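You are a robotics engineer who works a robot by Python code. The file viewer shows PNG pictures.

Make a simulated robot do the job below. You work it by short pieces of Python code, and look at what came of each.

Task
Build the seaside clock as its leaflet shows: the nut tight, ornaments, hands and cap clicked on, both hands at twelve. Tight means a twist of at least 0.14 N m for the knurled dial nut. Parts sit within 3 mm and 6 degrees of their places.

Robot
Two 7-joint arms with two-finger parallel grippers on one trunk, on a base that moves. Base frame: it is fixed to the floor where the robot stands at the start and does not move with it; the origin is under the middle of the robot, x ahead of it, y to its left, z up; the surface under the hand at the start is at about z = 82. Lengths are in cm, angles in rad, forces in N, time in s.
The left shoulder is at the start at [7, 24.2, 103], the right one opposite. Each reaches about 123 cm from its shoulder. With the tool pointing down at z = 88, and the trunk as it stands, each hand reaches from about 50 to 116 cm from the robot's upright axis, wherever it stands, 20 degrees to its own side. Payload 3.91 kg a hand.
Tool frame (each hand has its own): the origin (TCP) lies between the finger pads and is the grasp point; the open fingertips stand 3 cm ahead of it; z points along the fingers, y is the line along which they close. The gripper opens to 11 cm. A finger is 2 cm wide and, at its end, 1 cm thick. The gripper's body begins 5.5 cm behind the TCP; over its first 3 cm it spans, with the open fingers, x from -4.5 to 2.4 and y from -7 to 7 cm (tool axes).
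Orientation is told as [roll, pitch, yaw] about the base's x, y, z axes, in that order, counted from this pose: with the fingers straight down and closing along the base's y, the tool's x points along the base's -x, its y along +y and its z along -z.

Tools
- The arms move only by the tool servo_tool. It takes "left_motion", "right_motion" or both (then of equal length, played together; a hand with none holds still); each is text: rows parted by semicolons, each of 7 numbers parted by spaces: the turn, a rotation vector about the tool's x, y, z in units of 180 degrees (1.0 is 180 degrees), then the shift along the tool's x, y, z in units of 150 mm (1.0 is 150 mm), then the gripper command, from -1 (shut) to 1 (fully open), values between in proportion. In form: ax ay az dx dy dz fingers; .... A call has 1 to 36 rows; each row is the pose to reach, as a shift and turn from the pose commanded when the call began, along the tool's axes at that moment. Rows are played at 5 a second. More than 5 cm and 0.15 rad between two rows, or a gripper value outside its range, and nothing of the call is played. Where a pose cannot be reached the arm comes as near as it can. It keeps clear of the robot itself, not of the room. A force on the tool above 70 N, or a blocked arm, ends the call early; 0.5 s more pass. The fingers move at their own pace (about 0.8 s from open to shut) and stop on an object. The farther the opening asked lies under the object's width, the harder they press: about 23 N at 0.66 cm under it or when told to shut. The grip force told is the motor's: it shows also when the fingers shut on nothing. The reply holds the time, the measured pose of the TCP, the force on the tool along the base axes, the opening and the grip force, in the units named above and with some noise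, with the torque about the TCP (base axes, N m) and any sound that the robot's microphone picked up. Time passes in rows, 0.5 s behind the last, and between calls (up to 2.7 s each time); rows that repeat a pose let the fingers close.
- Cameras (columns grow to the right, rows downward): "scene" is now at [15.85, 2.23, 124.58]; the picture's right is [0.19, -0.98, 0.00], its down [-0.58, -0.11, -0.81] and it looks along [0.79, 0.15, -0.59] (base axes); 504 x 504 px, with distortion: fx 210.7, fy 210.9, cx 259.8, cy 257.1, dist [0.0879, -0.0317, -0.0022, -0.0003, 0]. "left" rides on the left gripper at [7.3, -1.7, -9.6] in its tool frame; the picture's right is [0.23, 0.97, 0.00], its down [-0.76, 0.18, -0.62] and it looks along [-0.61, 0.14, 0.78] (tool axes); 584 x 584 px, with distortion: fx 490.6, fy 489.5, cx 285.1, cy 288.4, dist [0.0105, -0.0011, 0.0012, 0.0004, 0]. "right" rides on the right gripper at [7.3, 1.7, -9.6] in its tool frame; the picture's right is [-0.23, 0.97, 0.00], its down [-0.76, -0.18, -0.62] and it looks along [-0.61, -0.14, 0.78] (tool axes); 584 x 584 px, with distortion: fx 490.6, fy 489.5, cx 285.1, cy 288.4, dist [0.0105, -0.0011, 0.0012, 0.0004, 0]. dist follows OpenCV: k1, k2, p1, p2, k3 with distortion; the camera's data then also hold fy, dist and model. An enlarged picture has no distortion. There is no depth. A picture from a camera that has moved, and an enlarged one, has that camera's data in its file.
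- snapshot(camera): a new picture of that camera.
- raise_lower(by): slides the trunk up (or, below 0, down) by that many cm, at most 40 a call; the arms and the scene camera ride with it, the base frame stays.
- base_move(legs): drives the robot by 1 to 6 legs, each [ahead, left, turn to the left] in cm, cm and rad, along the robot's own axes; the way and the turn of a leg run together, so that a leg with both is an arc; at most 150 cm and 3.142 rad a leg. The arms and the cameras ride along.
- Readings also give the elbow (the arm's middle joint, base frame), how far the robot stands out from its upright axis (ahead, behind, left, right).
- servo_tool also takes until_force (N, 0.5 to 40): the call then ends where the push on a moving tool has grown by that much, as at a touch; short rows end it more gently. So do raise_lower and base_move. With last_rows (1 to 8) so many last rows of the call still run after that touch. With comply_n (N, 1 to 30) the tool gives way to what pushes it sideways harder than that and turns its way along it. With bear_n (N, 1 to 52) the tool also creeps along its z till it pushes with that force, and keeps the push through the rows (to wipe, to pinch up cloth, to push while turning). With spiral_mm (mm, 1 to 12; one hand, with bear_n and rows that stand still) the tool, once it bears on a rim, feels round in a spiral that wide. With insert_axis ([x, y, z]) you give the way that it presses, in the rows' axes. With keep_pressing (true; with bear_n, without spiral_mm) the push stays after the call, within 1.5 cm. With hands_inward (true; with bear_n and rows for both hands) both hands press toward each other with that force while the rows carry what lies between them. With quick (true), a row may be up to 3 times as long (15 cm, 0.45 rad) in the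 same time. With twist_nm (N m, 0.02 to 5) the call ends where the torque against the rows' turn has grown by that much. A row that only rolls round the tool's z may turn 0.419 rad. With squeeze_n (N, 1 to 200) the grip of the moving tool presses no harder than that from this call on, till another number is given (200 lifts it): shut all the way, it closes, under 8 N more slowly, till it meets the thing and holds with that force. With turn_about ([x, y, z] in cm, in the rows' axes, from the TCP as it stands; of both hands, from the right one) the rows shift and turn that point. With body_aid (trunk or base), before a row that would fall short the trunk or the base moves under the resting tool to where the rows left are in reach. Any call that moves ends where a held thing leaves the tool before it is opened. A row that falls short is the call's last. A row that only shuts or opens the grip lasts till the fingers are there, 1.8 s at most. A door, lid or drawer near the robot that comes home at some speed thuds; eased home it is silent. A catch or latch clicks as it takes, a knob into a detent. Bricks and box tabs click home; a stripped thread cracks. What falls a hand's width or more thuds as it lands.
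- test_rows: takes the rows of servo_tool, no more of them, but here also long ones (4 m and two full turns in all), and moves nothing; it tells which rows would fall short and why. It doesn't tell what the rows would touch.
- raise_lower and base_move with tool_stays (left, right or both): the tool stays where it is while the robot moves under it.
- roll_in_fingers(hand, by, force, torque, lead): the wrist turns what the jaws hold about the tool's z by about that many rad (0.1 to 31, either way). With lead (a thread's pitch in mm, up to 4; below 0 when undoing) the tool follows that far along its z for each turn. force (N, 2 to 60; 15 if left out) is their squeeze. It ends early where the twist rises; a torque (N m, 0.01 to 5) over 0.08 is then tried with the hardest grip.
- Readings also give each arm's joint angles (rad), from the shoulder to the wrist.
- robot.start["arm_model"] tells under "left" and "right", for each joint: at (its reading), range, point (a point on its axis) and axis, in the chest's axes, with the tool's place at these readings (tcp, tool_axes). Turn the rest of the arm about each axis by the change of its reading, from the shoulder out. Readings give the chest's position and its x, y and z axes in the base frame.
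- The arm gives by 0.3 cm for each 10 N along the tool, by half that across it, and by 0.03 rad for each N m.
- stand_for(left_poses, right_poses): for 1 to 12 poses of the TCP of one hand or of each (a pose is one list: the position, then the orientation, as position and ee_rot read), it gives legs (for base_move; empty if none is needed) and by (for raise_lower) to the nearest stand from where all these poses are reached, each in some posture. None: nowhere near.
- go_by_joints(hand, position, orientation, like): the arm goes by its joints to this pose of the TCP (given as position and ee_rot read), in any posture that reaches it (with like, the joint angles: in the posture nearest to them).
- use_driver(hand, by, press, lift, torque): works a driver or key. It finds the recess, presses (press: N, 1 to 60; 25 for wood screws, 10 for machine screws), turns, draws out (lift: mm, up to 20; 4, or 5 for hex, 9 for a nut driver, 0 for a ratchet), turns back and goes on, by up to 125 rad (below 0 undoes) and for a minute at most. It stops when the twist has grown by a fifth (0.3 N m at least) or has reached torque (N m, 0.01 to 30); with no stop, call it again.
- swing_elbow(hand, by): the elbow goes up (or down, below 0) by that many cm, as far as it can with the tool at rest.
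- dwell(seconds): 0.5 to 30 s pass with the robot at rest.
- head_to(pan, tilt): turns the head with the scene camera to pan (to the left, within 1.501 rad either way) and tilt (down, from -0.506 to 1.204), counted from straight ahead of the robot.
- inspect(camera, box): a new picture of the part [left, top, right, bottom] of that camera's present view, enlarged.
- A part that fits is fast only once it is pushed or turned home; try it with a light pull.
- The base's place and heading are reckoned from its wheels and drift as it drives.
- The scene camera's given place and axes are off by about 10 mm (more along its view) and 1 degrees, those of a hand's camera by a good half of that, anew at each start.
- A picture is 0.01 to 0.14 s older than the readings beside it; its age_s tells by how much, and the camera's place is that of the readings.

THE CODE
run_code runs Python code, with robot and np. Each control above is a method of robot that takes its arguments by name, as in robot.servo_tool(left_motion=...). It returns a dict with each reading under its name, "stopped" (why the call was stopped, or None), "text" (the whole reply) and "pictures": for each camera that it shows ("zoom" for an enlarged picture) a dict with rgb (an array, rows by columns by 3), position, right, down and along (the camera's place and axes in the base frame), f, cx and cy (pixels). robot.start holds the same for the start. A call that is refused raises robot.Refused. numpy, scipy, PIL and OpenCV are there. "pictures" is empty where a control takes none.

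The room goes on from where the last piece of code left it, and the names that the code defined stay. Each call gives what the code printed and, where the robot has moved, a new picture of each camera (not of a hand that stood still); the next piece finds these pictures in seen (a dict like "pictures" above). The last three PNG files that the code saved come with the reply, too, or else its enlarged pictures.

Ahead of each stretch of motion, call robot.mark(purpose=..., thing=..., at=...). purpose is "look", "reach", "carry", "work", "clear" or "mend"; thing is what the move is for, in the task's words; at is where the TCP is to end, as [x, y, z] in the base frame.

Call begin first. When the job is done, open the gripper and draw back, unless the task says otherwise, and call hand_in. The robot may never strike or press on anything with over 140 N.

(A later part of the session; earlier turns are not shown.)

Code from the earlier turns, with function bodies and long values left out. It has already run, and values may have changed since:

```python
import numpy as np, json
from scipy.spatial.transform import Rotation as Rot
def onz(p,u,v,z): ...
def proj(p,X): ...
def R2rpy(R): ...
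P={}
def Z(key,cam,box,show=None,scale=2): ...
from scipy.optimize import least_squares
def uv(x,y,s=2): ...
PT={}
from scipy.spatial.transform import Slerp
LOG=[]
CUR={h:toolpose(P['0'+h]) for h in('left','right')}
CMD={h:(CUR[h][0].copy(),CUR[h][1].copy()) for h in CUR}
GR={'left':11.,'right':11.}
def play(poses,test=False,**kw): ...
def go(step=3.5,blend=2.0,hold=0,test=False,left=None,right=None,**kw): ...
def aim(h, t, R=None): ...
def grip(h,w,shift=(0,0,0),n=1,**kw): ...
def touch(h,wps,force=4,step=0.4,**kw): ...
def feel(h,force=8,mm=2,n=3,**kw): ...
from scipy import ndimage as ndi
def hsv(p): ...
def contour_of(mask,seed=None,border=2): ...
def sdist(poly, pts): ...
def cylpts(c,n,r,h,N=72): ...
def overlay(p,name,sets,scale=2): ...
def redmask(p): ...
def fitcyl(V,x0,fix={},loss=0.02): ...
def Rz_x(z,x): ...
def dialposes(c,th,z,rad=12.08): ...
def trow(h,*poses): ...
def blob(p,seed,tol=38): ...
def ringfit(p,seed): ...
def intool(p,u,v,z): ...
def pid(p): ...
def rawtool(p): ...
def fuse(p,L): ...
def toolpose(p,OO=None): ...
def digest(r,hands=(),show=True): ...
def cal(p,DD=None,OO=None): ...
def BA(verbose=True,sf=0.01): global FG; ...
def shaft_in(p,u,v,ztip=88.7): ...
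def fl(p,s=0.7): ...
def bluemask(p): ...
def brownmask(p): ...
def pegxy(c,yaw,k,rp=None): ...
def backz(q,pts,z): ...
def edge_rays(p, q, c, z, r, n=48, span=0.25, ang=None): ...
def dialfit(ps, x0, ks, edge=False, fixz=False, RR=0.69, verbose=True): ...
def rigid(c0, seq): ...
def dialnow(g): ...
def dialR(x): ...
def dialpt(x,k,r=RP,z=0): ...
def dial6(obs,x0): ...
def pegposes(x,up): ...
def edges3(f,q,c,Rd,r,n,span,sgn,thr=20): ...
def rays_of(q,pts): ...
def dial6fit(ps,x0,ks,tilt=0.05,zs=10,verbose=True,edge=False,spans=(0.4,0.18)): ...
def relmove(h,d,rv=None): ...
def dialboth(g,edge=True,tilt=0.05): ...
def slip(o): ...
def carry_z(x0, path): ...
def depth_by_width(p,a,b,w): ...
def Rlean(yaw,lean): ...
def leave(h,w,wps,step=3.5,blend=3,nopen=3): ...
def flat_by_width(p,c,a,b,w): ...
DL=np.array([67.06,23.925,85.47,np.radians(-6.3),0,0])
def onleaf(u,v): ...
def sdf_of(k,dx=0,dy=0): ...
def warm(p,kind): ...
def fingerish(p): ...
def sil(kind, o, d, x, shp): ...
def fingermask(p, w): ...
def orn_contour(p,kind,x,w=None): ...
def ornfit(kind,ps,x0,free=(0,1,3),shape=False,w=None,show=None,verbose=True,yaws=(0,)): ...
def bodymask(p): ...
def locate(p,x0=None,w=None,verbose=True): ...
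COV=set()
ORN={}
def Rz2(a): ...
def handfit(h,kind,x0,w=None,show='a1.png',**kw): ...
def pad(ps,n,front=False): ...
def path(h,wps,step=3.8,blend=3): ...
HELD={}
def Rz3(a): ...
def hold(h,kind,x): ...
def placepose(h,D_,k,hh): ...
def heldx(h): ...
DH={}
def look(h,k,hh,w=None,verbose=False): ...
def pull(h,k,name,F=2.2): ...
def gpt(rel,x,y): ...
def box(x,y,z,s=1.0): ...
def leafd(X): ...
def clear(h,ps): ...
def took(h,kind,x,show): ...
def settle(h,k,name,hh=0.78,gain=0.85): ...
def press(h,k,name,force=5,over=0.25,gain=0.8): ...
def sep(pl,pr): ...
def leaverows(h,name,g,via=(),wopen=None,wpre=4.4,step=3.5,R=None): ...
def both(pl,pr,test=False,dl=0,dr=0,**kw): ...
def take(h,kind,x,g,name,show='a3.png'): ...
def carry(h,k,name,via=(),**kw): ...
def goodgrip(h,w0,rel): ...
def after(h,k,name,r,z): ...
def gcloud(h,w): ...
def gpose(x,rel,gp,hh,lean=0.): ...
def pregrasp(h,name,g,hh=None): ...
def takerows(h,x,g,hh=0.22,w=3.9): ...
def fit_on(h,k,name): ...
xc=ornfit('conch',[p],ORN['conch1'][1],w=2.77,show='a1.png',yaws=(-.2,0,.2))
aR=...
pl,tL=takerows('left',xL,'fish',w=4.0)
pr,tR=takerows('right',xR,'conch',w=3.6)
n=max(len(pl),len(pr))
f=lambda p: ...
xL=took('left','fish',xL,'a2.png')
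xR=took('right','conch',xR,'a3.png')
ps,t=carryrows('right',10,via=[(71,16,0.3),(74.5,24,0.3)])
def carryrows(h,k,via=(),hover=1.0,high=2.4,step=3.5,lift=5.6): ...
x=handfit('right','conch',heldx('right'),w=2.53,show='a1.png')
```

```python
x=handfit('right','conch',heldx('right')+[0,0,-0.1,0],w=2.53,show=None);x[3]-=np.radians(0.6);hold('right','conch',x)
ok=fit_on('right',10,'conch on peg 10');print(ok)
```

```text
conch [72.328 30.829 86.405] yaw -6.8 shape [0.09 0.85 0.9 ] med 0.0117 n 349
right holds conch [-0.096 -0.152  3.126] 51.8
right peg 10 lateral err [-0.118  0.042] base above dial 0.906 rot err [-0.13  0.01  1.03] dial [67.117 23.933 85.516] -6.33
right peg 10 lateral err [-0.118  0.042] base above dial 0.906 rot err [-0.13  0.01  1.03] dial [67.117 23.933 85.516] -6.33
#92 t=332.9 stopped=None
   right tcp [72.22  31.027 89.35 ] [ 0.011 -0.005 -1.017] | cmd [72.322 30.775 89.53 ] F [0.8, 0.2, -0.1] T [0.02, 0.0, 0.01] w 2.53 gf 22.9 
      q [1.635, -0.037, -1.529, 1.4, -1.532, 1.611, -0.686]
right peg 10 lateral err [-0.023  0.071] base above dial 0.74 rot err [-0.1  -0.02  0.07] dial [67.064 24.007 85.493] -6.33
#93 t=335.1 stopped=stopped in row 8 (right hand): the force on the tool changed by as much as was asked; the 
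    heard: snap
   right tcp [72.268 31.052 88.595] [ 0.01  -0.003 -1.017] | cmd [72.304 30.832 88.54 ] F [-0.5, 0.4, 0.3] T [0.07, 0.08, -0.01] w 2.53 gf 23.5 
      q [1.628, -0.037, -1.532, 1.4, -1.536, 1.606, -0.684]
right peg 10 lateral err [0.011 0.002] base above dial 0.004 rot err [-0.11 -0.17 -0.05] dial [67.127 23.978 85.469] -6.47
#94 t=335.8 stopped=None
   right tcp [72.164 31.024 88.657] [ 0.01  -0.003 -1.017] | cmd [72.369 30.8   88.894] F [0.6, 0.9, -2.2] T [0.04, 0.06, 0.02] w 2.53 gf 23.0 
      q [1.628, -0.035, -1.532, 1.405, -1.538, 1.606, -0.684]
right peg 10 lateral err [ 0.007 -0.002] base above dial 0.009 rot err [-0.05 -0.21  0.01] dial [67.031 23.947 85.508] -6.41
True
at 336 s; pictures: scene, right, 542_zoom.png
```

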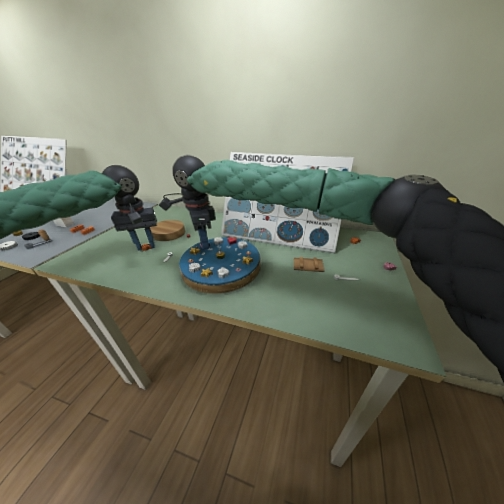

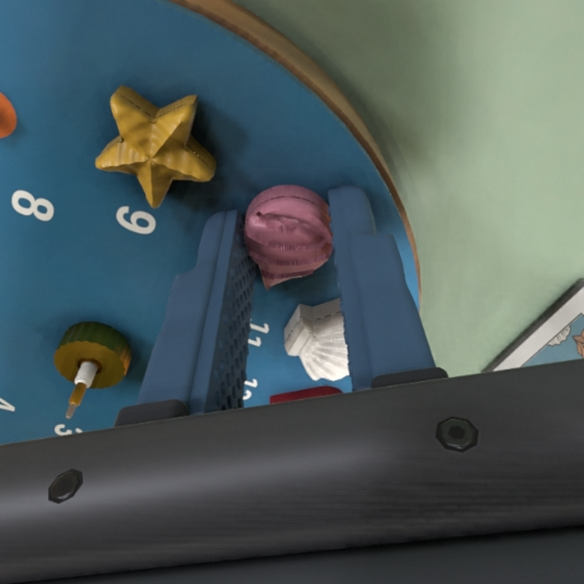

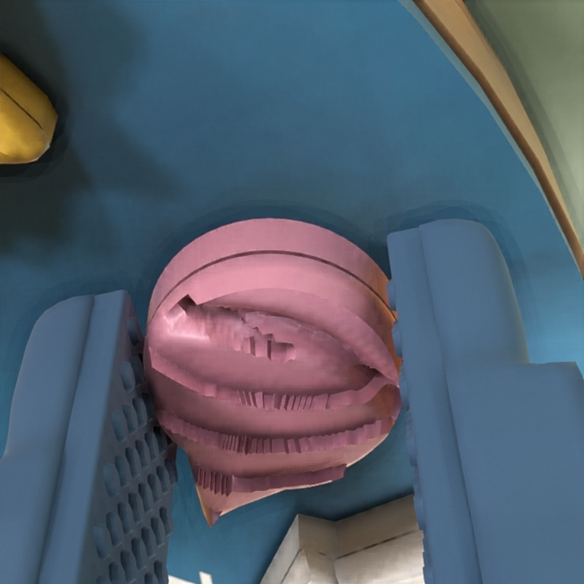

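```python
x=handfit('left','fish',heldx('left'),w=2.95,show=None,free=(0,1,2,3));print(x-heldx('left'));hold('left','fish',x)
pr,aR=leaverows('right','conch2','conch',via=[(74.5,22),(74,-8)],wpre=4.2)
pl,tL=carryrows('left',8)
both(pl,pr,test=True,dl=5);print(clear('right',pr))
```

```text
fish [72.321 52.586 81.887] yaw 30.2 shape [0.112 0.986 0.752] med 0.0075 n 345
[ 0.044  0.047 -0.114  0.002]
left holds fish [-0.004 -0.052  3.27 ] 0.1
right rows 23 leaflet 5.3 yaw -73.3 tips (r,z over dial): [(8.7, 0.4), (8.7, 0.4), (8.7, 1.2), (8.4, 2.8), (7.1, 3.0), (6.9, 3.0), (7.9, 3.0), (9.7, 3.0), (12.1, 3.0), (14.9, 3.0), (18.0, 3.0)]
left rows 12 leaflet 19.0 yaw -6.4 load (r,z over dial): [(16.9, 2.6), (14.0, 2.7), (11.2, 2.9), (9.0, 2.9), (8.6, 1.7), (8.6, 1.0)]
sep [ 4.4  4.4  4.4  4.9  7.6 10.5 13.7 16.5 17.6 18.3 19.3 20.  20.5 21.2
 22.4 25.2 28.5 31.8 35.1 38.5 41.3 41.7 41.7]
every row is in reach
[10.6 10.6 10.9 11.6 10.8  9.8  9.   8.6  8.3  7.9  7.6  7.3  7.   6.6
  6.3  5.8  5.3  6.   7.3  9.1 10.8 10.2  9.9]
at 336 s; pictures: scene, 553_zoom.png
```

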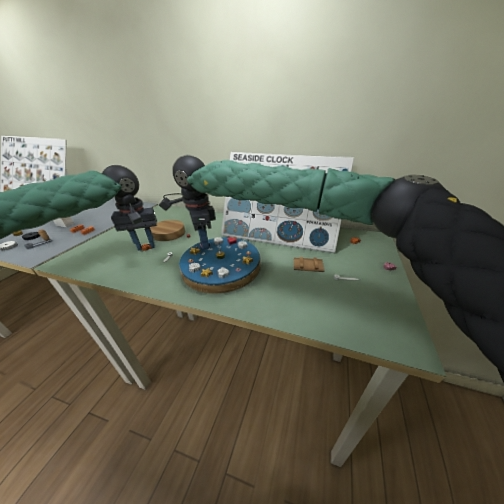

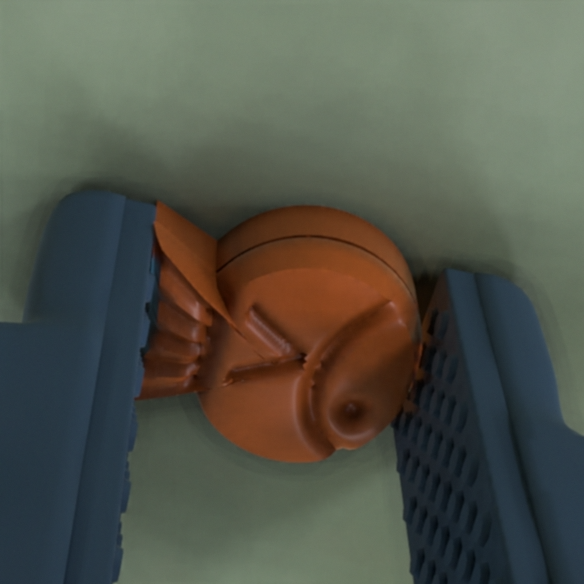

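```python
robot.mark(purpose='carry',thing='fish (right hand goes for the second conch)',at=[float(v) for v in tL])
r=both(pl,pr,dl=5)
look('left',8,1.0,verbose=True)
x=handfit('left','fish',heldx('left'),w=2.95,show=None);print(x-heldx('left'))
xR=handfit('right','conch',ORN['conch2'][1],w=4.2,show='a3.png',yaws=(-.15,0,.15))
```

```text
#95 t=341.9 stopped=None
   left tcp [63.177 31.709 89.747] [-0.003  0.004 -0.111] | cmd [63.449 31.407 89.577] F [-0.2, 0.2, -0.7] T [-0.04, 0.02, 0.03] w 2.95 gf 23.0 
      q [1.506, 1.134, -1.361, 2.149, 1.628, -1.709, 0.904]
   right tcp [ 74.988 -25.749  86.244] [-0.001  0.001 -1.281] | cmd [ 75.094 -26.188  86.337] F [-0.2, 0.6, 1.2] T [0.02, 0.0, 0.03] w 4.13 gf 0.1 
      q [1.569, 0.916, -1.513, 1.887, -1.559, 1.618, -0.89]
dial [66.995 23.851 85.474] yaw -6.13 tilt [ 0. -0.] med 0.0035 num 88 [(None, 22)]
left peg 8 lateral err [0.351 0.06 ] base above dial 1.002 rot err [ 0.14 -0.07  0.07] dial [66.995 23.851 85.474] -6.13
fish [63.154 31.644 86.477] yaw -6.0 shape [0.112 0.986 0.752] med 0.007 n 354
[-0.006 -0.004  0.     0.004]
conch [ 74.931 -26.227  82.   ] yaw -21.5 shape [0.09 0.85 0.9 ] med 0.0154 n 528
at 342 s; pictures: scene, right, left, a3.png
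```

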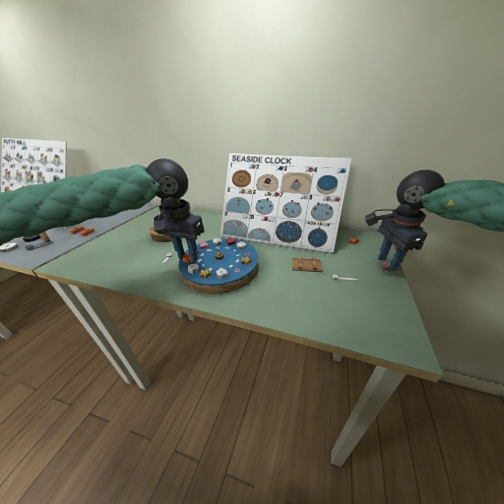

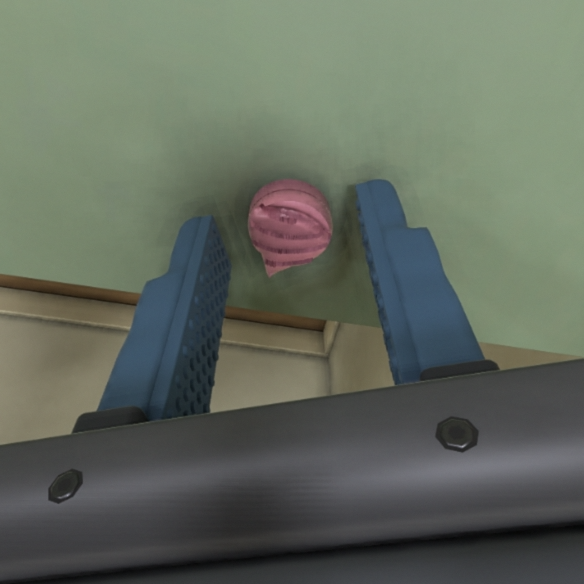

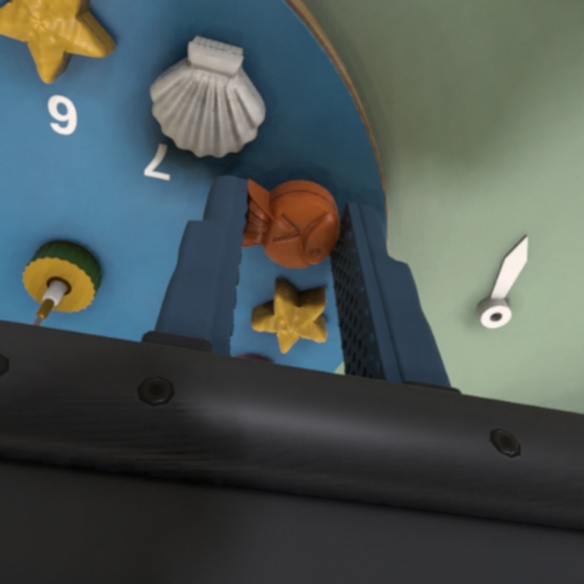

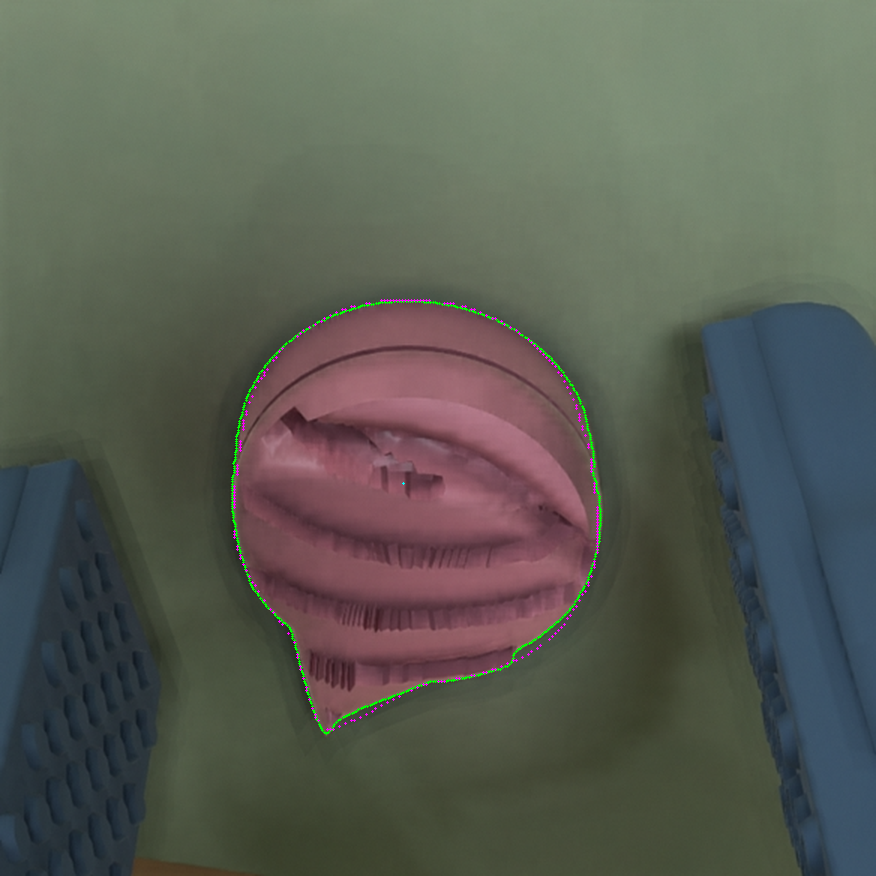

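```python
p=Z('l_hh1','left',[440,215,570,345],show='a1.png')
ok=fit_on('left',8,'fish on peg 8');print(ok)
```

```text
left peg 8 lateral err [0.351 0.06 ] base above dial 1.002 rot err [ 0.14 -0.07  0.07] dial [66.995 23.851 85.474] -6.13
left peg 8 lateral err [0.351 0.06 ] base above dial 1.002 rot err [ 0.14 -0.07  0.07] dial [66.995 23.851 85.474] -6.13
#96 t=342.6 stopped=None
   left tcp [63.384 31.916 89.472] [-0.004  0.004 -0.112] | cmd [63.747 31.458 89.355] F [0.4, -0.7, -0.4] T [0.02, 0.03, -0.03] w 2.95 gf 22.7 
      q [1.501, 1.136, -1.361, 2.143, 1.623, -1.705, 0.897]
left peg 8 lateral err [ 0.114 -0.13 ] base above dial 0.694 rot err [ 0.16 -0.03  0.06] dial [66.958 23.866 85.505] -6.18
#97 t=344.3 stopped=None
    heard: snap
   left tcp [63.635 31.705 88.714] [-0.003  0.004 -0.111] | cmd [63.839 31.354 88.411] F [-0.9, 0.9, 2.7] T [0.05, 0.0, 0.03] w 2.95 gf 23.1 
      q [1.491, 1.133, -1.367, 2.142, 1.609, -1.696, 0.899]
left peg 8 lateral err [-0.014 -0.011] base above dial -0.087 rot err [ 0.13 -0.02  0.15] dial [67.1   23.783 85.527] -6.04
#98 t=345.0 stopped=None
   left tcp [63.639 31.708 88.713] [-0.004  0.004 -0.111] | cmd [63.839 31.354 88.616] F [-1.1, -1.8, 0.9] T [0.0, 0.01, 0.02] w 2.95 gf 22.8 
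      q [1.491, 1.133, -1.367, 2.142, 1.611, -1.696, 0.899]
left peg 8 lateral err [-0.018 -0.01 ] base above dial -0.099 rot err [ 0.17 -0.03  0.16] dial [67.1   23.787 85.538] -6.03
#99 t=345.7 stopped=None
    heard: pop
   left tcp [63.684 31.636 88.691] [-0.004  0.003 -0.111] | cmd [63.839 31.354 88.742] F [0.0, 0.5, -0.7] T [0.01, -0.02, -0.03] w 2.95 gf 23.2 
      q [1.491, 1.131, -1.365, 2.14, 1.611, -1.696, 0.897]
left peg 8 lateral err [-0.048  0.012] base above dial -0.073 rot err [0.2  0.   0.24] dial [67.125 23.741 85.49 ] -5.97
True
at 346 s; pictures: scene, left, a1.png
```

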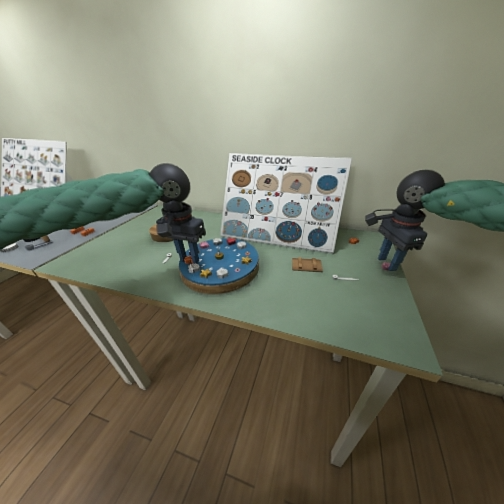

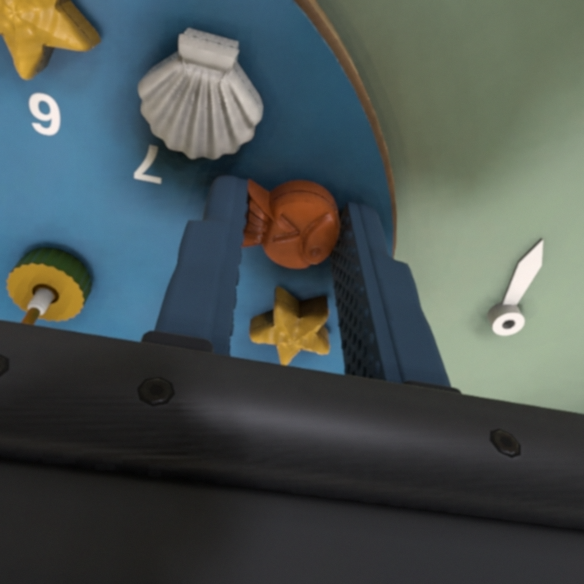

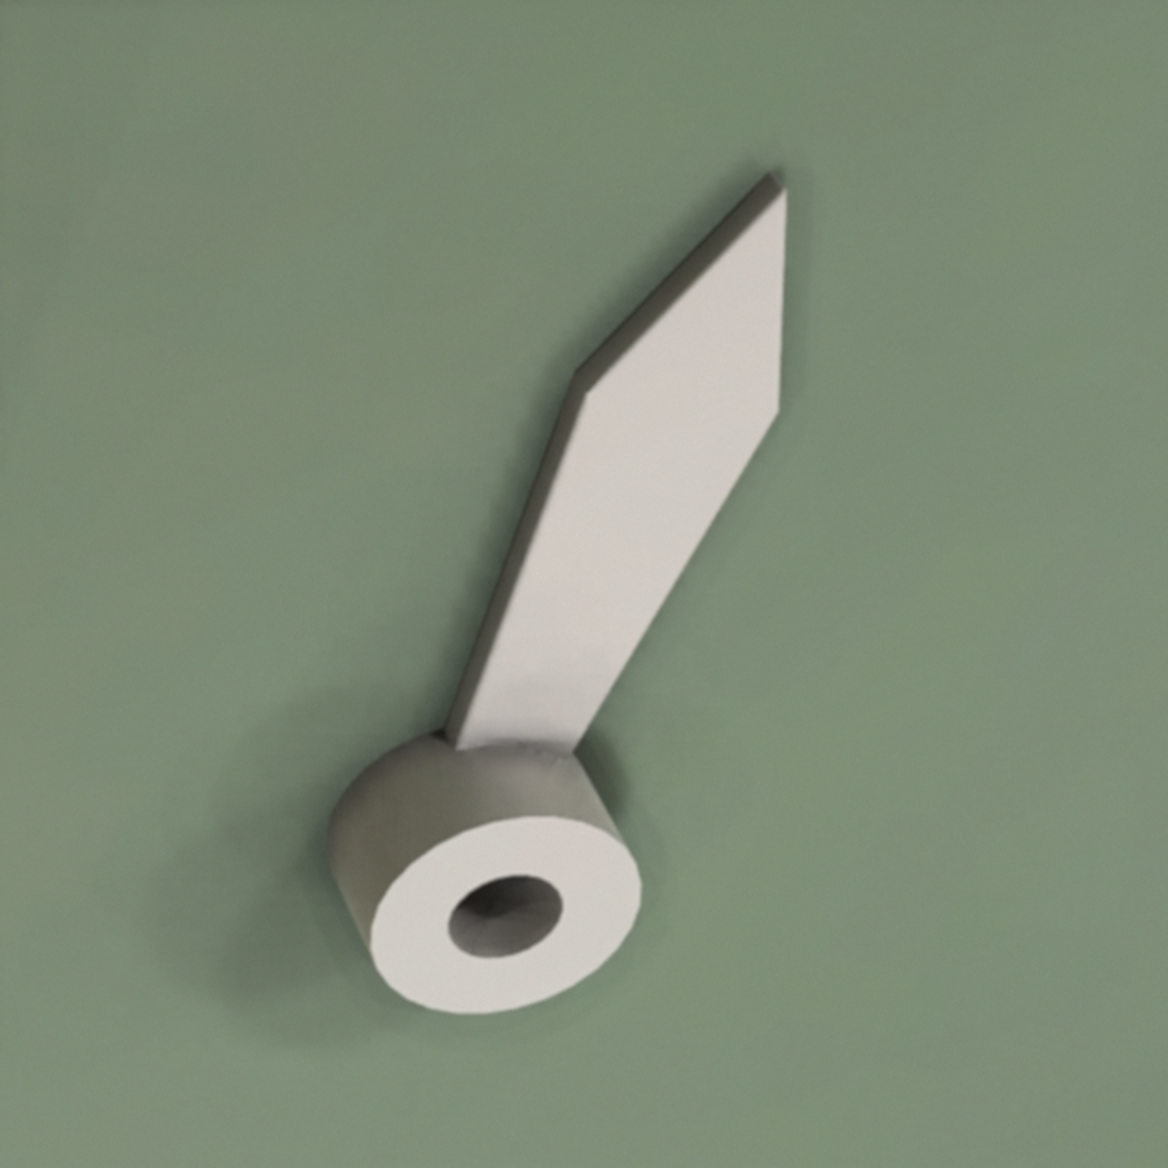

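```python
h='left';COV.discard(8)
e,R=look(h,8,0.8)
robot.mark(purpose='mend',thing='fish: lift clear of peg 8',at=[float(v) for v in CUR[h][0]+[0,0,e[2]]])
r=go(step=0.4,left=[(CMD[h][0]+[0,0,e[2]],None,0)])
x=handfit('left','fish',heldx('left'),w=2.95,show='a1.png');print(x-heldx('left'))
r,z,l=press(h,8,'fish on peg 8',force=7,over=0.35)
```

```text
left peg 8 lateral err [-0.048  0.012] base above dial -0.073 rot err [0.2  0.   0.24] dial [67.125 23.741 85.49 ] -5.97
#100 t=346.7 stopped=None
   left tcp [63.661 31.841 89.697] [-0.004  0.003 -0.111] | cmd [63.839 31.354 89.615] F [0.6, -0.4, 0.2] T [0.03, -0.02, 0.02] w 2.95 gf 22.9 
      q [1.499, 1.131, -1.356, 2.138, 1.625, -1.709, 0.897]
fish [63.636 31.766 86.427] yaw -6.1 shape [0.112 0.986 0.752] med 0.0083 n 356
[-0.012 -0.012  0.     0.003]
left peg 8 lateral err [-0.023 -0.072] base above dial 0.928 rot err [0.18 0.   0.27] dial [67.13  23.862 85.497] -5.96
#101 t=349.3 stopped=stopped in row 9 (left hand): the force on the tool changed by as much as was asked; the c
    heard: snap
   left tcp [63.657 31.778 88.612] [-0.004  0.002 -0.111] | cmd [63.82  31.296 88.338] F [0.3, -0.8, 1.8] T [0.04, -0.03, 0.0] w 2.95 gf 23.0 
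      q [1.485, 1.131, -1.36, 2.14, 1.609, -1.698, 0.897]
left peg 8 lateral err [-0.017 -0.008] base above dial -0.106 rot err [0.18 0.04 0.27] dial [67.132 23.865 85.444] -5.95
at 349 s; pictures: scene, a1.png
```

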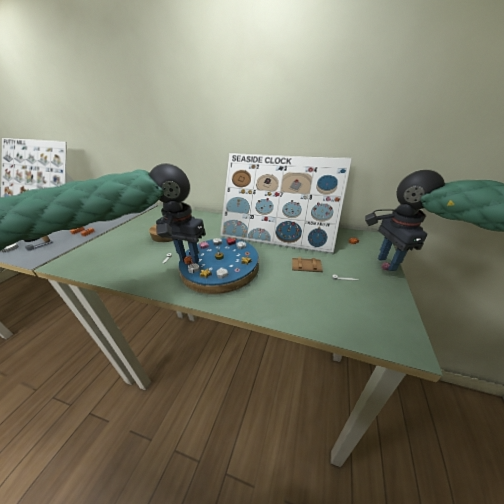

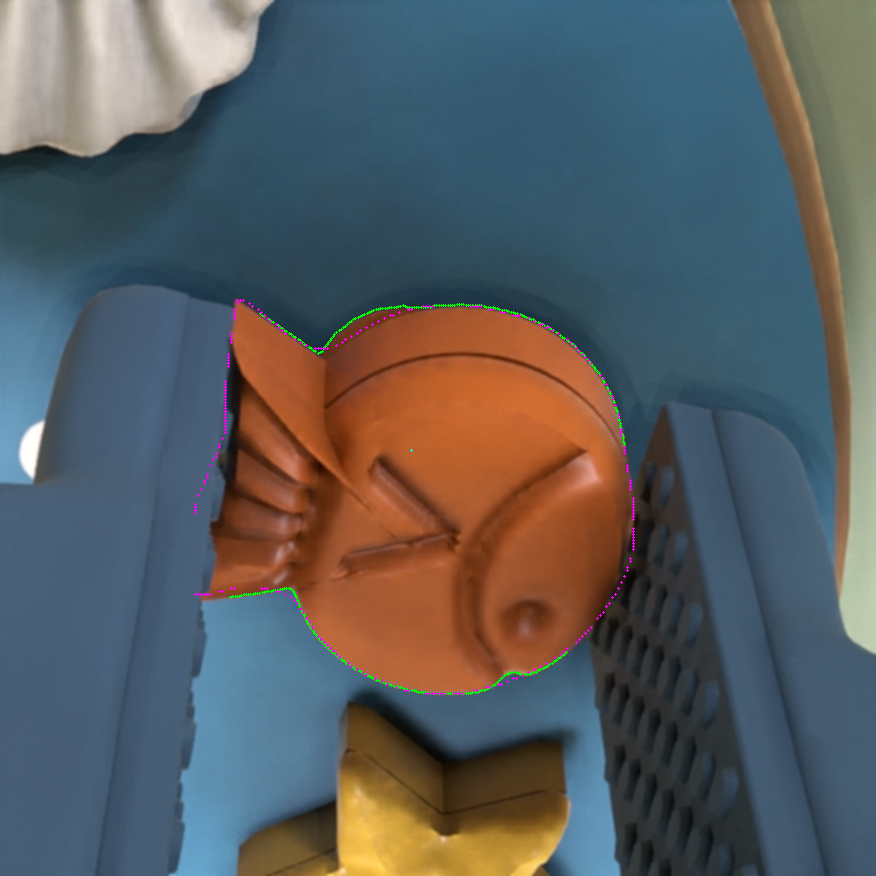

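```python
def pull2(h,k,name,F=2.3,up=0.5,n=12):
    c,R=CMD[h];fz=LOG[-1][h+'_ft_force'][2];off=CMD[h][0]-CUR[h][0]
    robot.mark(purpose='work',thing=name+': light pull',at=[float(v) for v in CUR[h][0]])
    r=play({h:[(c+[0,0,up*(i+1)/n],R,GR[h]) for i in range(n)]},until_force=float(max(1.2,fz+F)))
    if r['stopped']: CMD[h]=(CUR[h][0]+off,R)
    print(r['stopped'])
    look(h,k,0);return r
r=pull2('left',8,'fish on peg 8')
```

```text
#102 t=351.8 stopped=None
   left tcp [63.692 31.698 89.052] [ 0.     0.005 -0.113] | cmd [63.834 31.292 89.03 ] F [-0.9, -0.4, -2.2] T [0.15, 0.04, -0.05] w 2.95 gf 22.7 
      q [1.489, 1.129, -1.356, 2.14, 1.613, -1.707, 0.899]
None
left peg 8 lateral err [-0.025  0.003] base above dial -0.076 rot err [ 0.01 -0.03  0.31] dial [67.15  23.796 85.844] -6.0
at 352 s; pictures: scene, left
```

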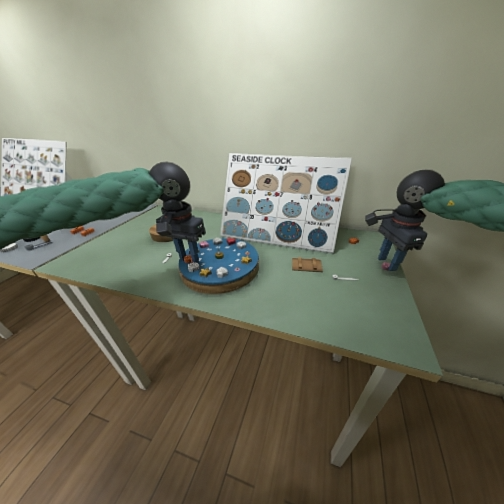

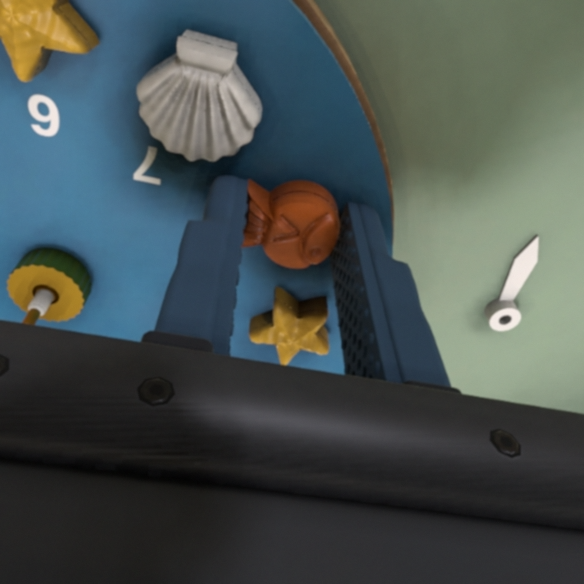

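```python
p1=Z('s102','scene',[170,215,270,315],show='a1.png')
h='left'
robot.mark(purpose='work',thing='fish on peg 8: ease the pull',at=[float(v) for v in CUR[h][0]-[0,0,0.4]])
r=go(step=0.12,left=[(CMD[h][0]+[0,0,-0.42],None,0)])
look(h,8,0,verbose=True)
p2=Z('s103','scene',[170,215,270,315],show='a2.png')
```

```text
#103 t=353.3 stopped=None
    heard: pop
   left tcp [63.539 31.746 88.757] [-0.003  0.005 -0.111] | cmd [63.834 31.292 88.61 ] F [0.2, -0.9, 1.1] T [0.0, 0.02, 0.0] w 2.95 gf 22.7 
      q [1.484, 1.131, -1.356, 2.142, 1.611, -1.7, 0.897]
dial [67.023 23.834 85.51 ] yaw -6.02 tilt [ 0.001 -0.   ] med 0.0051 num 88 [(8, 17), (None, 21)]
left peg 8 lateral err [ 0.003 -0.003] base above dial -0.031 rot err [ 0.18 -0.08  0.17] dial [67.023 23.834 85.51 ] -6.02
at 353 s; pictures: scene, a1.png, a2.png
```

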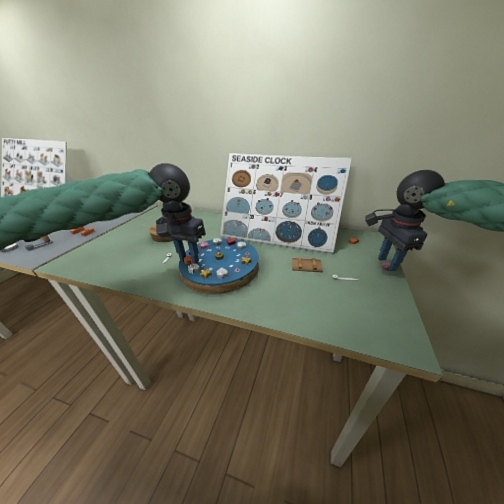

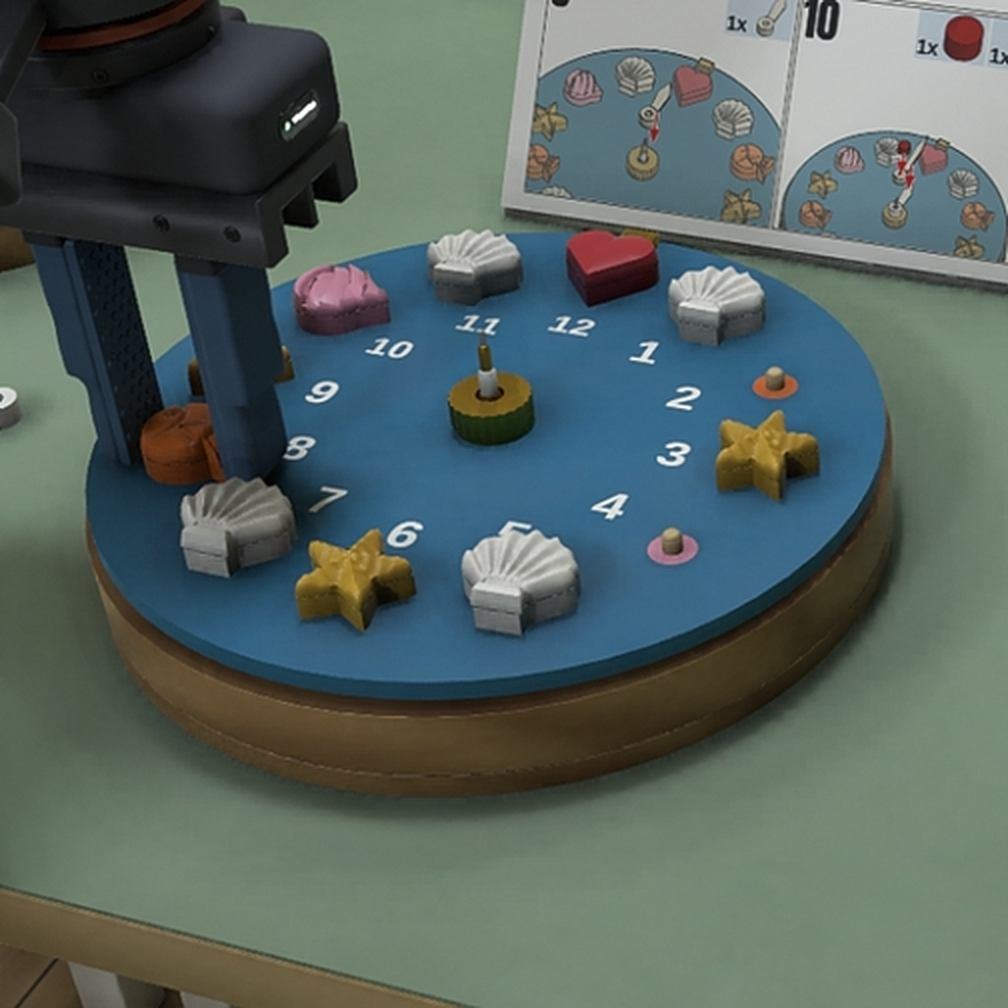

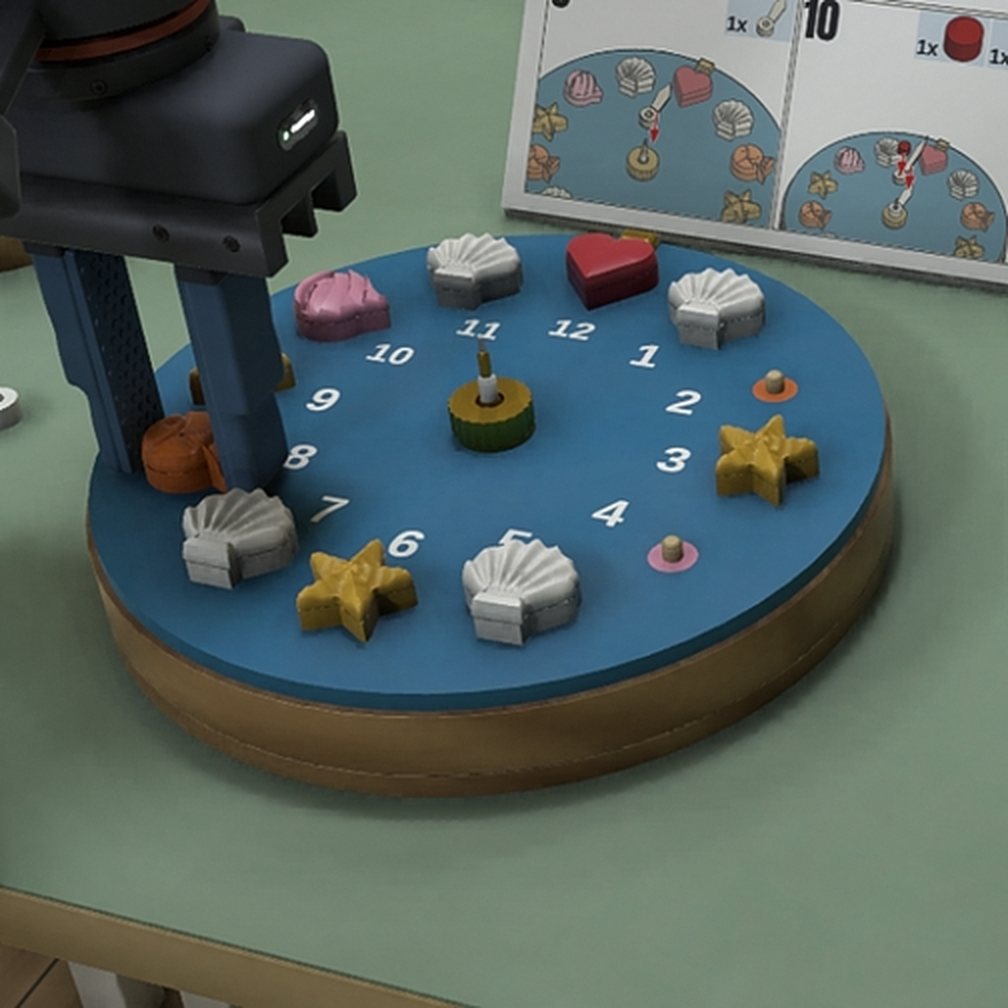

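```python
h='left'
robot.mark(purpose='mend',thing='fish: lift clear of peg 8',at=[float(v) for v in CUR[h][0]+[0,0,0.8]])
r=go(step=0.4,left=[(CMD[h][0]+[0,0,0.85],None,0)])
x=handfit('left','fish',heldx('left'),w=2.95,show='a1.png',free=(0,1,2,3));print(x-heldx('left'))
e,R=look(h,8,0.8)
if abs(e[2])<0.3 and abs(DH[h][2]-85.5)<0.2:
    r,z,l=press(h,8,'fish on peg 8',force=7,over=0.35)
```

```text
#104 t=354.3 stopped=None
   left tcp [63.624 31.697 89.426] [-0.004  0.005 -0.111] | cmd [63.834 31.292 89.46 ] F [0.2, -0.1, 0.6] T [-0.02, 0.02, 0.03] w 2.95 gf 22.6 
      q [1.491, 1.129, -1.349, 2.138, 1.62, -1.71, 0.897]
fish [63.591 31.629 86.175] yaw -6.0 shape [0.112 0.986 0.752] med 0.0073 n 353
[-0.015 -0.004  0.018  0.003]
left peg 8 lateral err [-0.041 -0.03 ] base above dial 0.697 rot err [ 0.17 -0.1   0.4 ] dial [67.093 23.766 85.461] -5.83
left peg 8 lateral err [-0.041 -0.03 ] base above dial 0.697 rot err [ 0.17 -0.1   0.4 ] dial [67.093 23.766 85.461] -5.83
#105 t=356.4 stopped=stopped in row 8 (left hand): the force on the tool changed by as much as was asked; the c
    heard: snap
   left tcp [63.504 31.669 88.685] [-0.004  0.003 -0.111] | cmd [63.802 31.267 88.413] F [0.4, -0.7, 2.5] T [0.0, -0.03, 0.01] w 2.95 gf 23.0 
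      q [1.478, 1.131, -1.353, 2.143, 1.607, -1.7, 0.901]
left peg 8 lateral err [-0.018 -0.01 ] base above dial -0.102 rot err [0.22 0.   0.64] dial [67.031 23.777 85.513] -5.56
at 356 s; pictures: scene, a1.png
```

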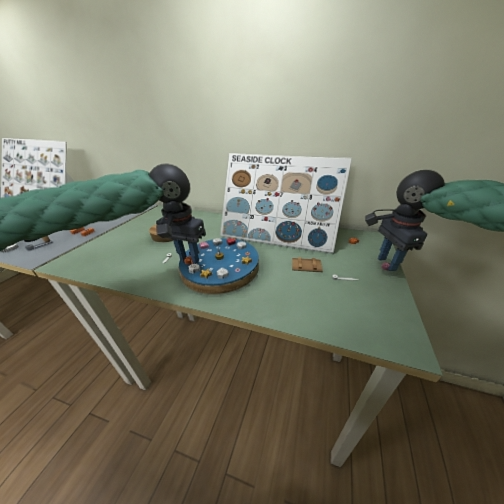

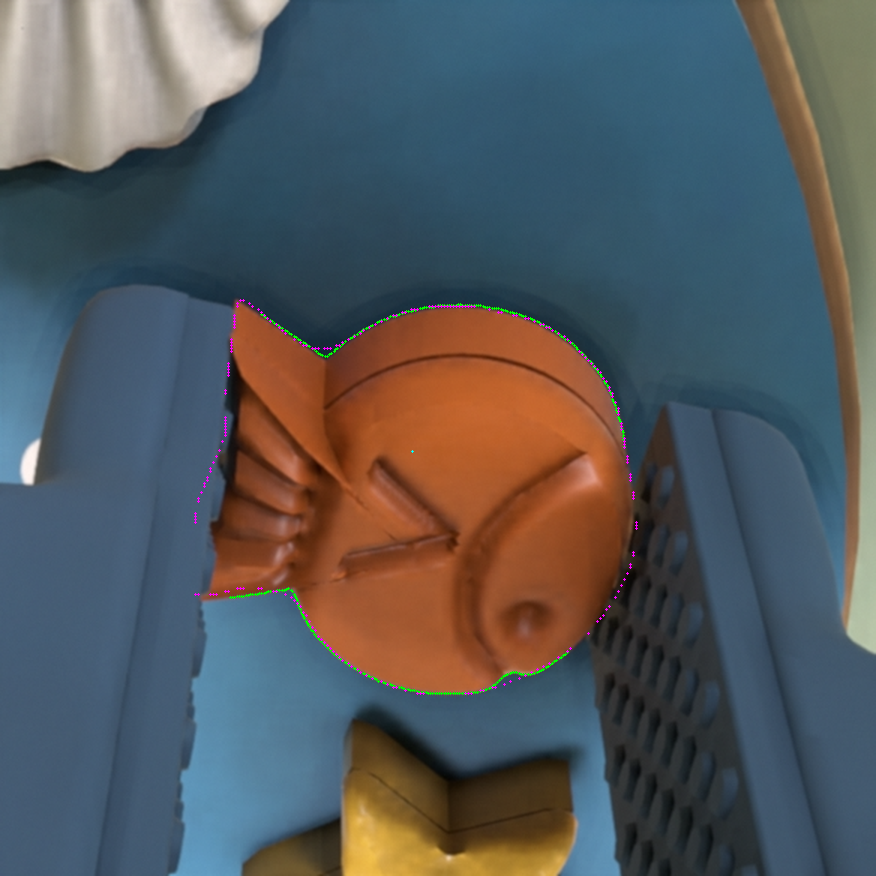

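```python
r=pull2('left',8,'fish on peg 8',F=0.7,up=0.16,n=5)
```

```text
#106 t=357.6 stopped=None
    heard: pop
   left tcp [63.621 31.665 88.789] [-0.002  0.005 -0.111] | cmd [63.713 31.264 88.878] F [-0.1, 0.0, -0.3] T [-0.01, 0.01, 0.01] w 2.95 gf 23.0 
      q [1.48, 1.129, -1.351, 2.14, 1.611, -1.703, 0.899]
None
left peg 8 lateral err [-0.041  0.026] base above dial 0.053 rot err [ 0.12 -0.07  0.48] dial [67.102 23.8   85.461] -5.73
at 358 s; pictures: scene
```

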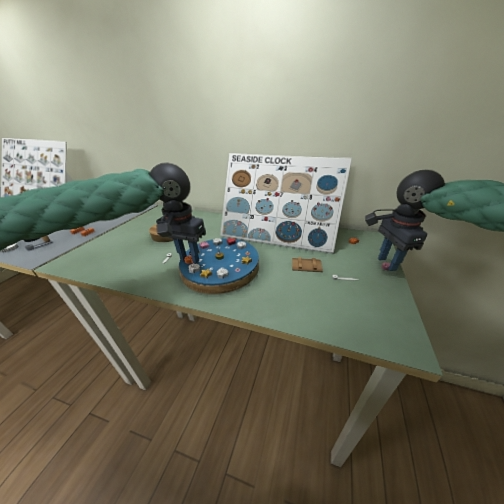

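```python
h='left'
robot.mark(purpose='mend',thing='fish: lift clear of peg 8',at=[float(v) for v in CUR[h][0]+[0,0,0.7]])
r=go(step=0.4,left=[(CMD[h][0]+[0,0,0.7],None,0)])
e,R=look(h,8,-0.10);c=CMD[h][0];Rc_=CMD[h][1]
exy=(e[:2]-[-0.018,-0.01])*0.8
print(exy,e)
robot.mark(purpose='work',thing='fish on peg 8',at=[float(v) for v in CUR[h][0]+e])
ps=path(h,[(c+[exy[0],exy[1],-0.08],None,0),(c+[exy[0],exy[1],e[2]-0.3],None,0)],step=0.22,blend=0.1)
r=play({h:pad(ps,len(ps)+3)},until_force=14)
look(h,8,0)
```

```text
#107 t=358.3 stopped=None
   left tcp [63.514 31.53  89.481] [-0.004  0.004 -0.112] | cmd [63.713 31.264 89.578] F [0.5, -0.7, -0.1] T [-0.01, 0.01, 0.02] w 2.95 gf 23.5 
      q [1.487, 1.127, -1.344, 2.142, 1.62, -1.712, 0.902]
left peg 8 lateral err [0.024 0.078] base above dial 0.78 rot err [ 0.14 -0.08  0.82] dial [67.096 23.73  85.433] -5.47
[0.034 0.071] [ 0.024  0.078 -0.88 ]
#108 t=360.9 stopped=None
    heard: snap
   left tcp [63.696 31.702 88.611] [-0.004  0.004 -0.113] | cmd [63.747 31.335 88.398] F [-0.2, -0.4, 6.8] T [-0.04, 0.0, 0.01] w 2.95 gf 23.2 
      q [1.475, 1.129, -1.347, 2.14, 1.607, -1.702, 0.895]
left peg 8 lateral err [-0.023 -0.007] base above dial -0.105 rot err [ 0.19 -0.03  0.38] dial [67.164 23.789 85.442] -5.96
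at 361 s; pictures: scene
```

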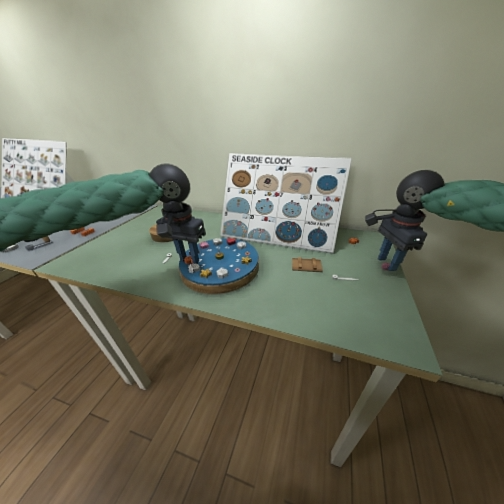

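```python
h='left';c,R=CMD[h]
robot.mark(purpose='work',thing='fish on peg 8: light pull',at=[float(v) for v in CUR[h][0]])
r=play({h:[(c+[0,0,z],R,0) for z in(0.12,0.22,0.28,0.28,0.28,0.28)]})
look(h,8,0)
```

```text
#109 t=362.2 stopped=None
   left tcp [63.635 31.735 88.755] [-0.005  0.003 -0.111] | cmd [63.747 31.335 88.678] F [1.9, 0.1, 1.6] T [-0.02, -0.07, -0.01] w 2.95 gf 23.0 
      q [1.475, 1.131, -1.347, 2.142, 1.607, -1.702, 0.899]
left peg 8 lateral err [-0.016 -0.015] base above dial -0.095 rot err [0.24 0.02 0.5 ] dial [67.146 23.83  85.576] -5.69
at 362 s; pictures: scene
```

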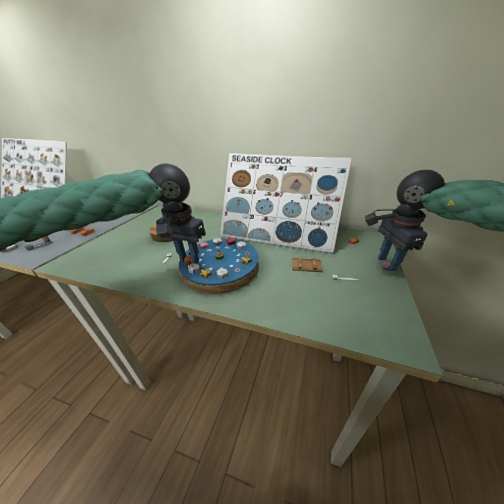

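```python
h='left';c,R=CMD[h]
r=play({h:[(c+[0.02,0,z],R,0) for z in(0.045,0.09,0.09,0.09,0.09)]})
look(h,8,0)
```

```text
#110 t=363.3 stopped=None
   left tcp [63.578 31.775 88.693] [-0.004  0.006 -0.112] | cmd [63.767 31.335 88.768] F [-1.7, -0.9, 1.3] T [-0.04, -0.01, -0.04] w 2.95 gf 23.2 
      q [1.475, 1.129, -1.347, 2.14, 1.607, -1.703, 0.895]
left peg 8 lateral err [-0.024 -0.007] base above dial -0.102 rot err [ 0.17 -0.14  0.36] dial [67.052 23.865 85.52 ] -5.91
at 363 s; pictures: scene
```

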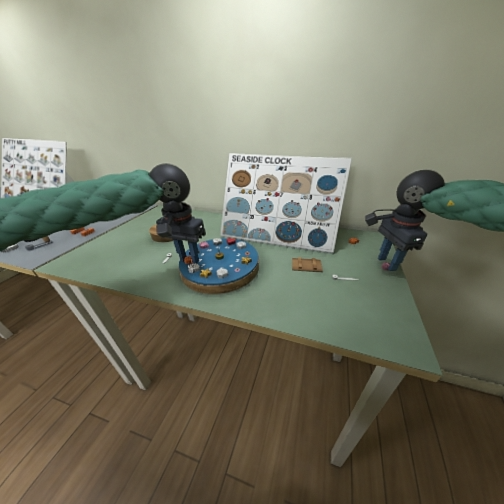

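```python
COV.add(8)
q=cal(P['l_hh1'])
for nm,(x,y),z in(('hole',(506,916),82.8),('tip',(787,189),82.13),('tipb',(771,171),82.0),('c1',(586,394),82.13),('c2',(779,411),82.13),('r1',(457,749),82.13),('r2',(573,752),82.13)):
    print(nm,onz(q,*uv(x,y),z))
print(PT['hh'],PT['ht'])
```

```text
hole [69.595 42.491 82.8  ]
tip [65.432 42.468 82.13 ]
tipb [65.415 42.432 82.   ]
c1 [66.717 41.982 82.13 ]
c2 [66.696 42.993 82.13 ]
r1 [69.022 42.221 82.13 ]
r2 [68.964 42.848 82.13 ]
[69.711 42.584 82.697] [65.498 42.534 82.045]
at 363 s; pictures: none, as the robot has not moved
```

```python
def cedges(p,c,r,span,sgn,n=72,thr=15,ch=None,Rd=np.eye(3),skip=None):
    q=cal(p);f=fl(p,0.8);g_=f.mean(2) if ch is None else ch(f);out=[];rr=np.linspace(r-span,r+span,41)
    for a in np.linspace(0,2*np.pi,n,endpoint=False):
        u=proj(q,c+np.outer(rr,Rd@[np.cos(a),np.sin(a),0]))
        if u.min()<2 or u.max()>g_.shape[0]-3: continue
        if skip is not None and skip[np.round(u[:,1]).astype(int),np.round(u[:,0]).astype(int)].any(): continue
        v=ndi.map_coordinates(g_,[u[:,1],u[:,0]],order=1);g=np.gradient(v)*sgn;i=int(np.argmax(g))
        if 2<i<38 and sgn*(v[min(i+5,40)]-v[max(i-5,0)])>thr:
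            idx=np.arange(max(i-4,0),min(i+5,41));w=np.clip(g[idx],0,None)**2;j=(idx*w).sum()/w.sum()
            out.append([np.interp(j,np.arange(41),u[:,k]) for k in range(2)])
    return np.array(out).reshape(-1,2)
def planepts(q,U,z):
    d=rays_of(q,U);o=q['position'];return (o+d*((z-o[2])/d[:,2])[:,None])[:,:2]
def ringfit(p,c0,Ro,Ri,mode='z',show=None,spans=(0.2,0.1,0.06),verbose=True,skip=None):
    # mode 'z': height fixed, radii free ; mode 'r': radii fixed, height free
    q=cal(p);c=np.array(c0,float)
    for sp in spans:
        eo=cedges(p,c,Ro,sp,-1,skip=skip);ei=cedges(p,c,Ri,min(sp,Ri*.8),1,skip=skip)
        def fun(y):
            z,a,b=(c[2],y[2],y[3]) if mode=='z' else (y[2],Ro,Ri)
            return np.r_[np.linalg.norm(planepts(q,eo,z)-y[:2],axis=1)-a,np.linalg.norm(planepts(q,ei,z)-y[:2],axis=1)-b]
        s=least_squares(fun,np.r_[c[:2],[Ro,Ri] if mode=='z' else [c[2]]],loss='cauchy',f_scale=0.015)
        if mode=='z': c[:2]=s.x[:2];Ro,Ri=s.x[2:]
        else: c=s.x.copy()
    if verbose: print('ring',c,'Ro',round(Ro,4),'Ri',round(Ri,4),'n',len(eo),len(ei),'med',np.median(abs(s.fun)).round(4))
    if show: overlay(q,show,[(eo,(0,255,0)),(ei,(255,0,255)),(proj(q,c),(0,255,255))],scale=1.5)
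    return c,Ro,Ri
p=P['l_hh1'];q=cal(p)
base=np.array([uv(*v) for v in[(441,731),(400,748),(362,778),(338,808)]])
for H in(0.7,0.75,0.8,0.85,0.9):
    c,Ro,Ri=ringfit(p,onz(q,*uv(506,915),82+H),0.7,0.29,show='a1.png')
    print(H,np.linalg.norm(planepts(q,base,82)-c[:2],axis=1)-Ro)
```

```text
ring [69.68  42.555 82.7  ] Ro 0.7041 Ri 0.2944 n 72 72 med 0.0019
0.7 [0.069 0.066 0.044 0.037]
ring [69.639 42.521 82.75 ] Ro 0.7021 Ri 0.2936 n 72 72 med 0.0019
0.75 [ 0.019  0.015 -0.001  0.002]
ring [69.599 42.486 82.8  ] Ro 0.7001 Ri 0.2927 n 72 72 med 0.0019
0.8 [-0.031 -0.035 -0.045 -0.032]
ring [69.558 42.452 82.85 ] Ro 0.6981 Ri 0.2919 n 72 72 med 0.0019
0.85 [-0.081 -0.086 -0.088 -0.062]
ring [69.518 42.418 82.9  ] Ro 0.6961 Ri 0.2911 n 72 72 med 0.0018
0.9 [-0.13  -0.136 -0.13  -0.09 ]
at 363 s; pictures: a1.png
```

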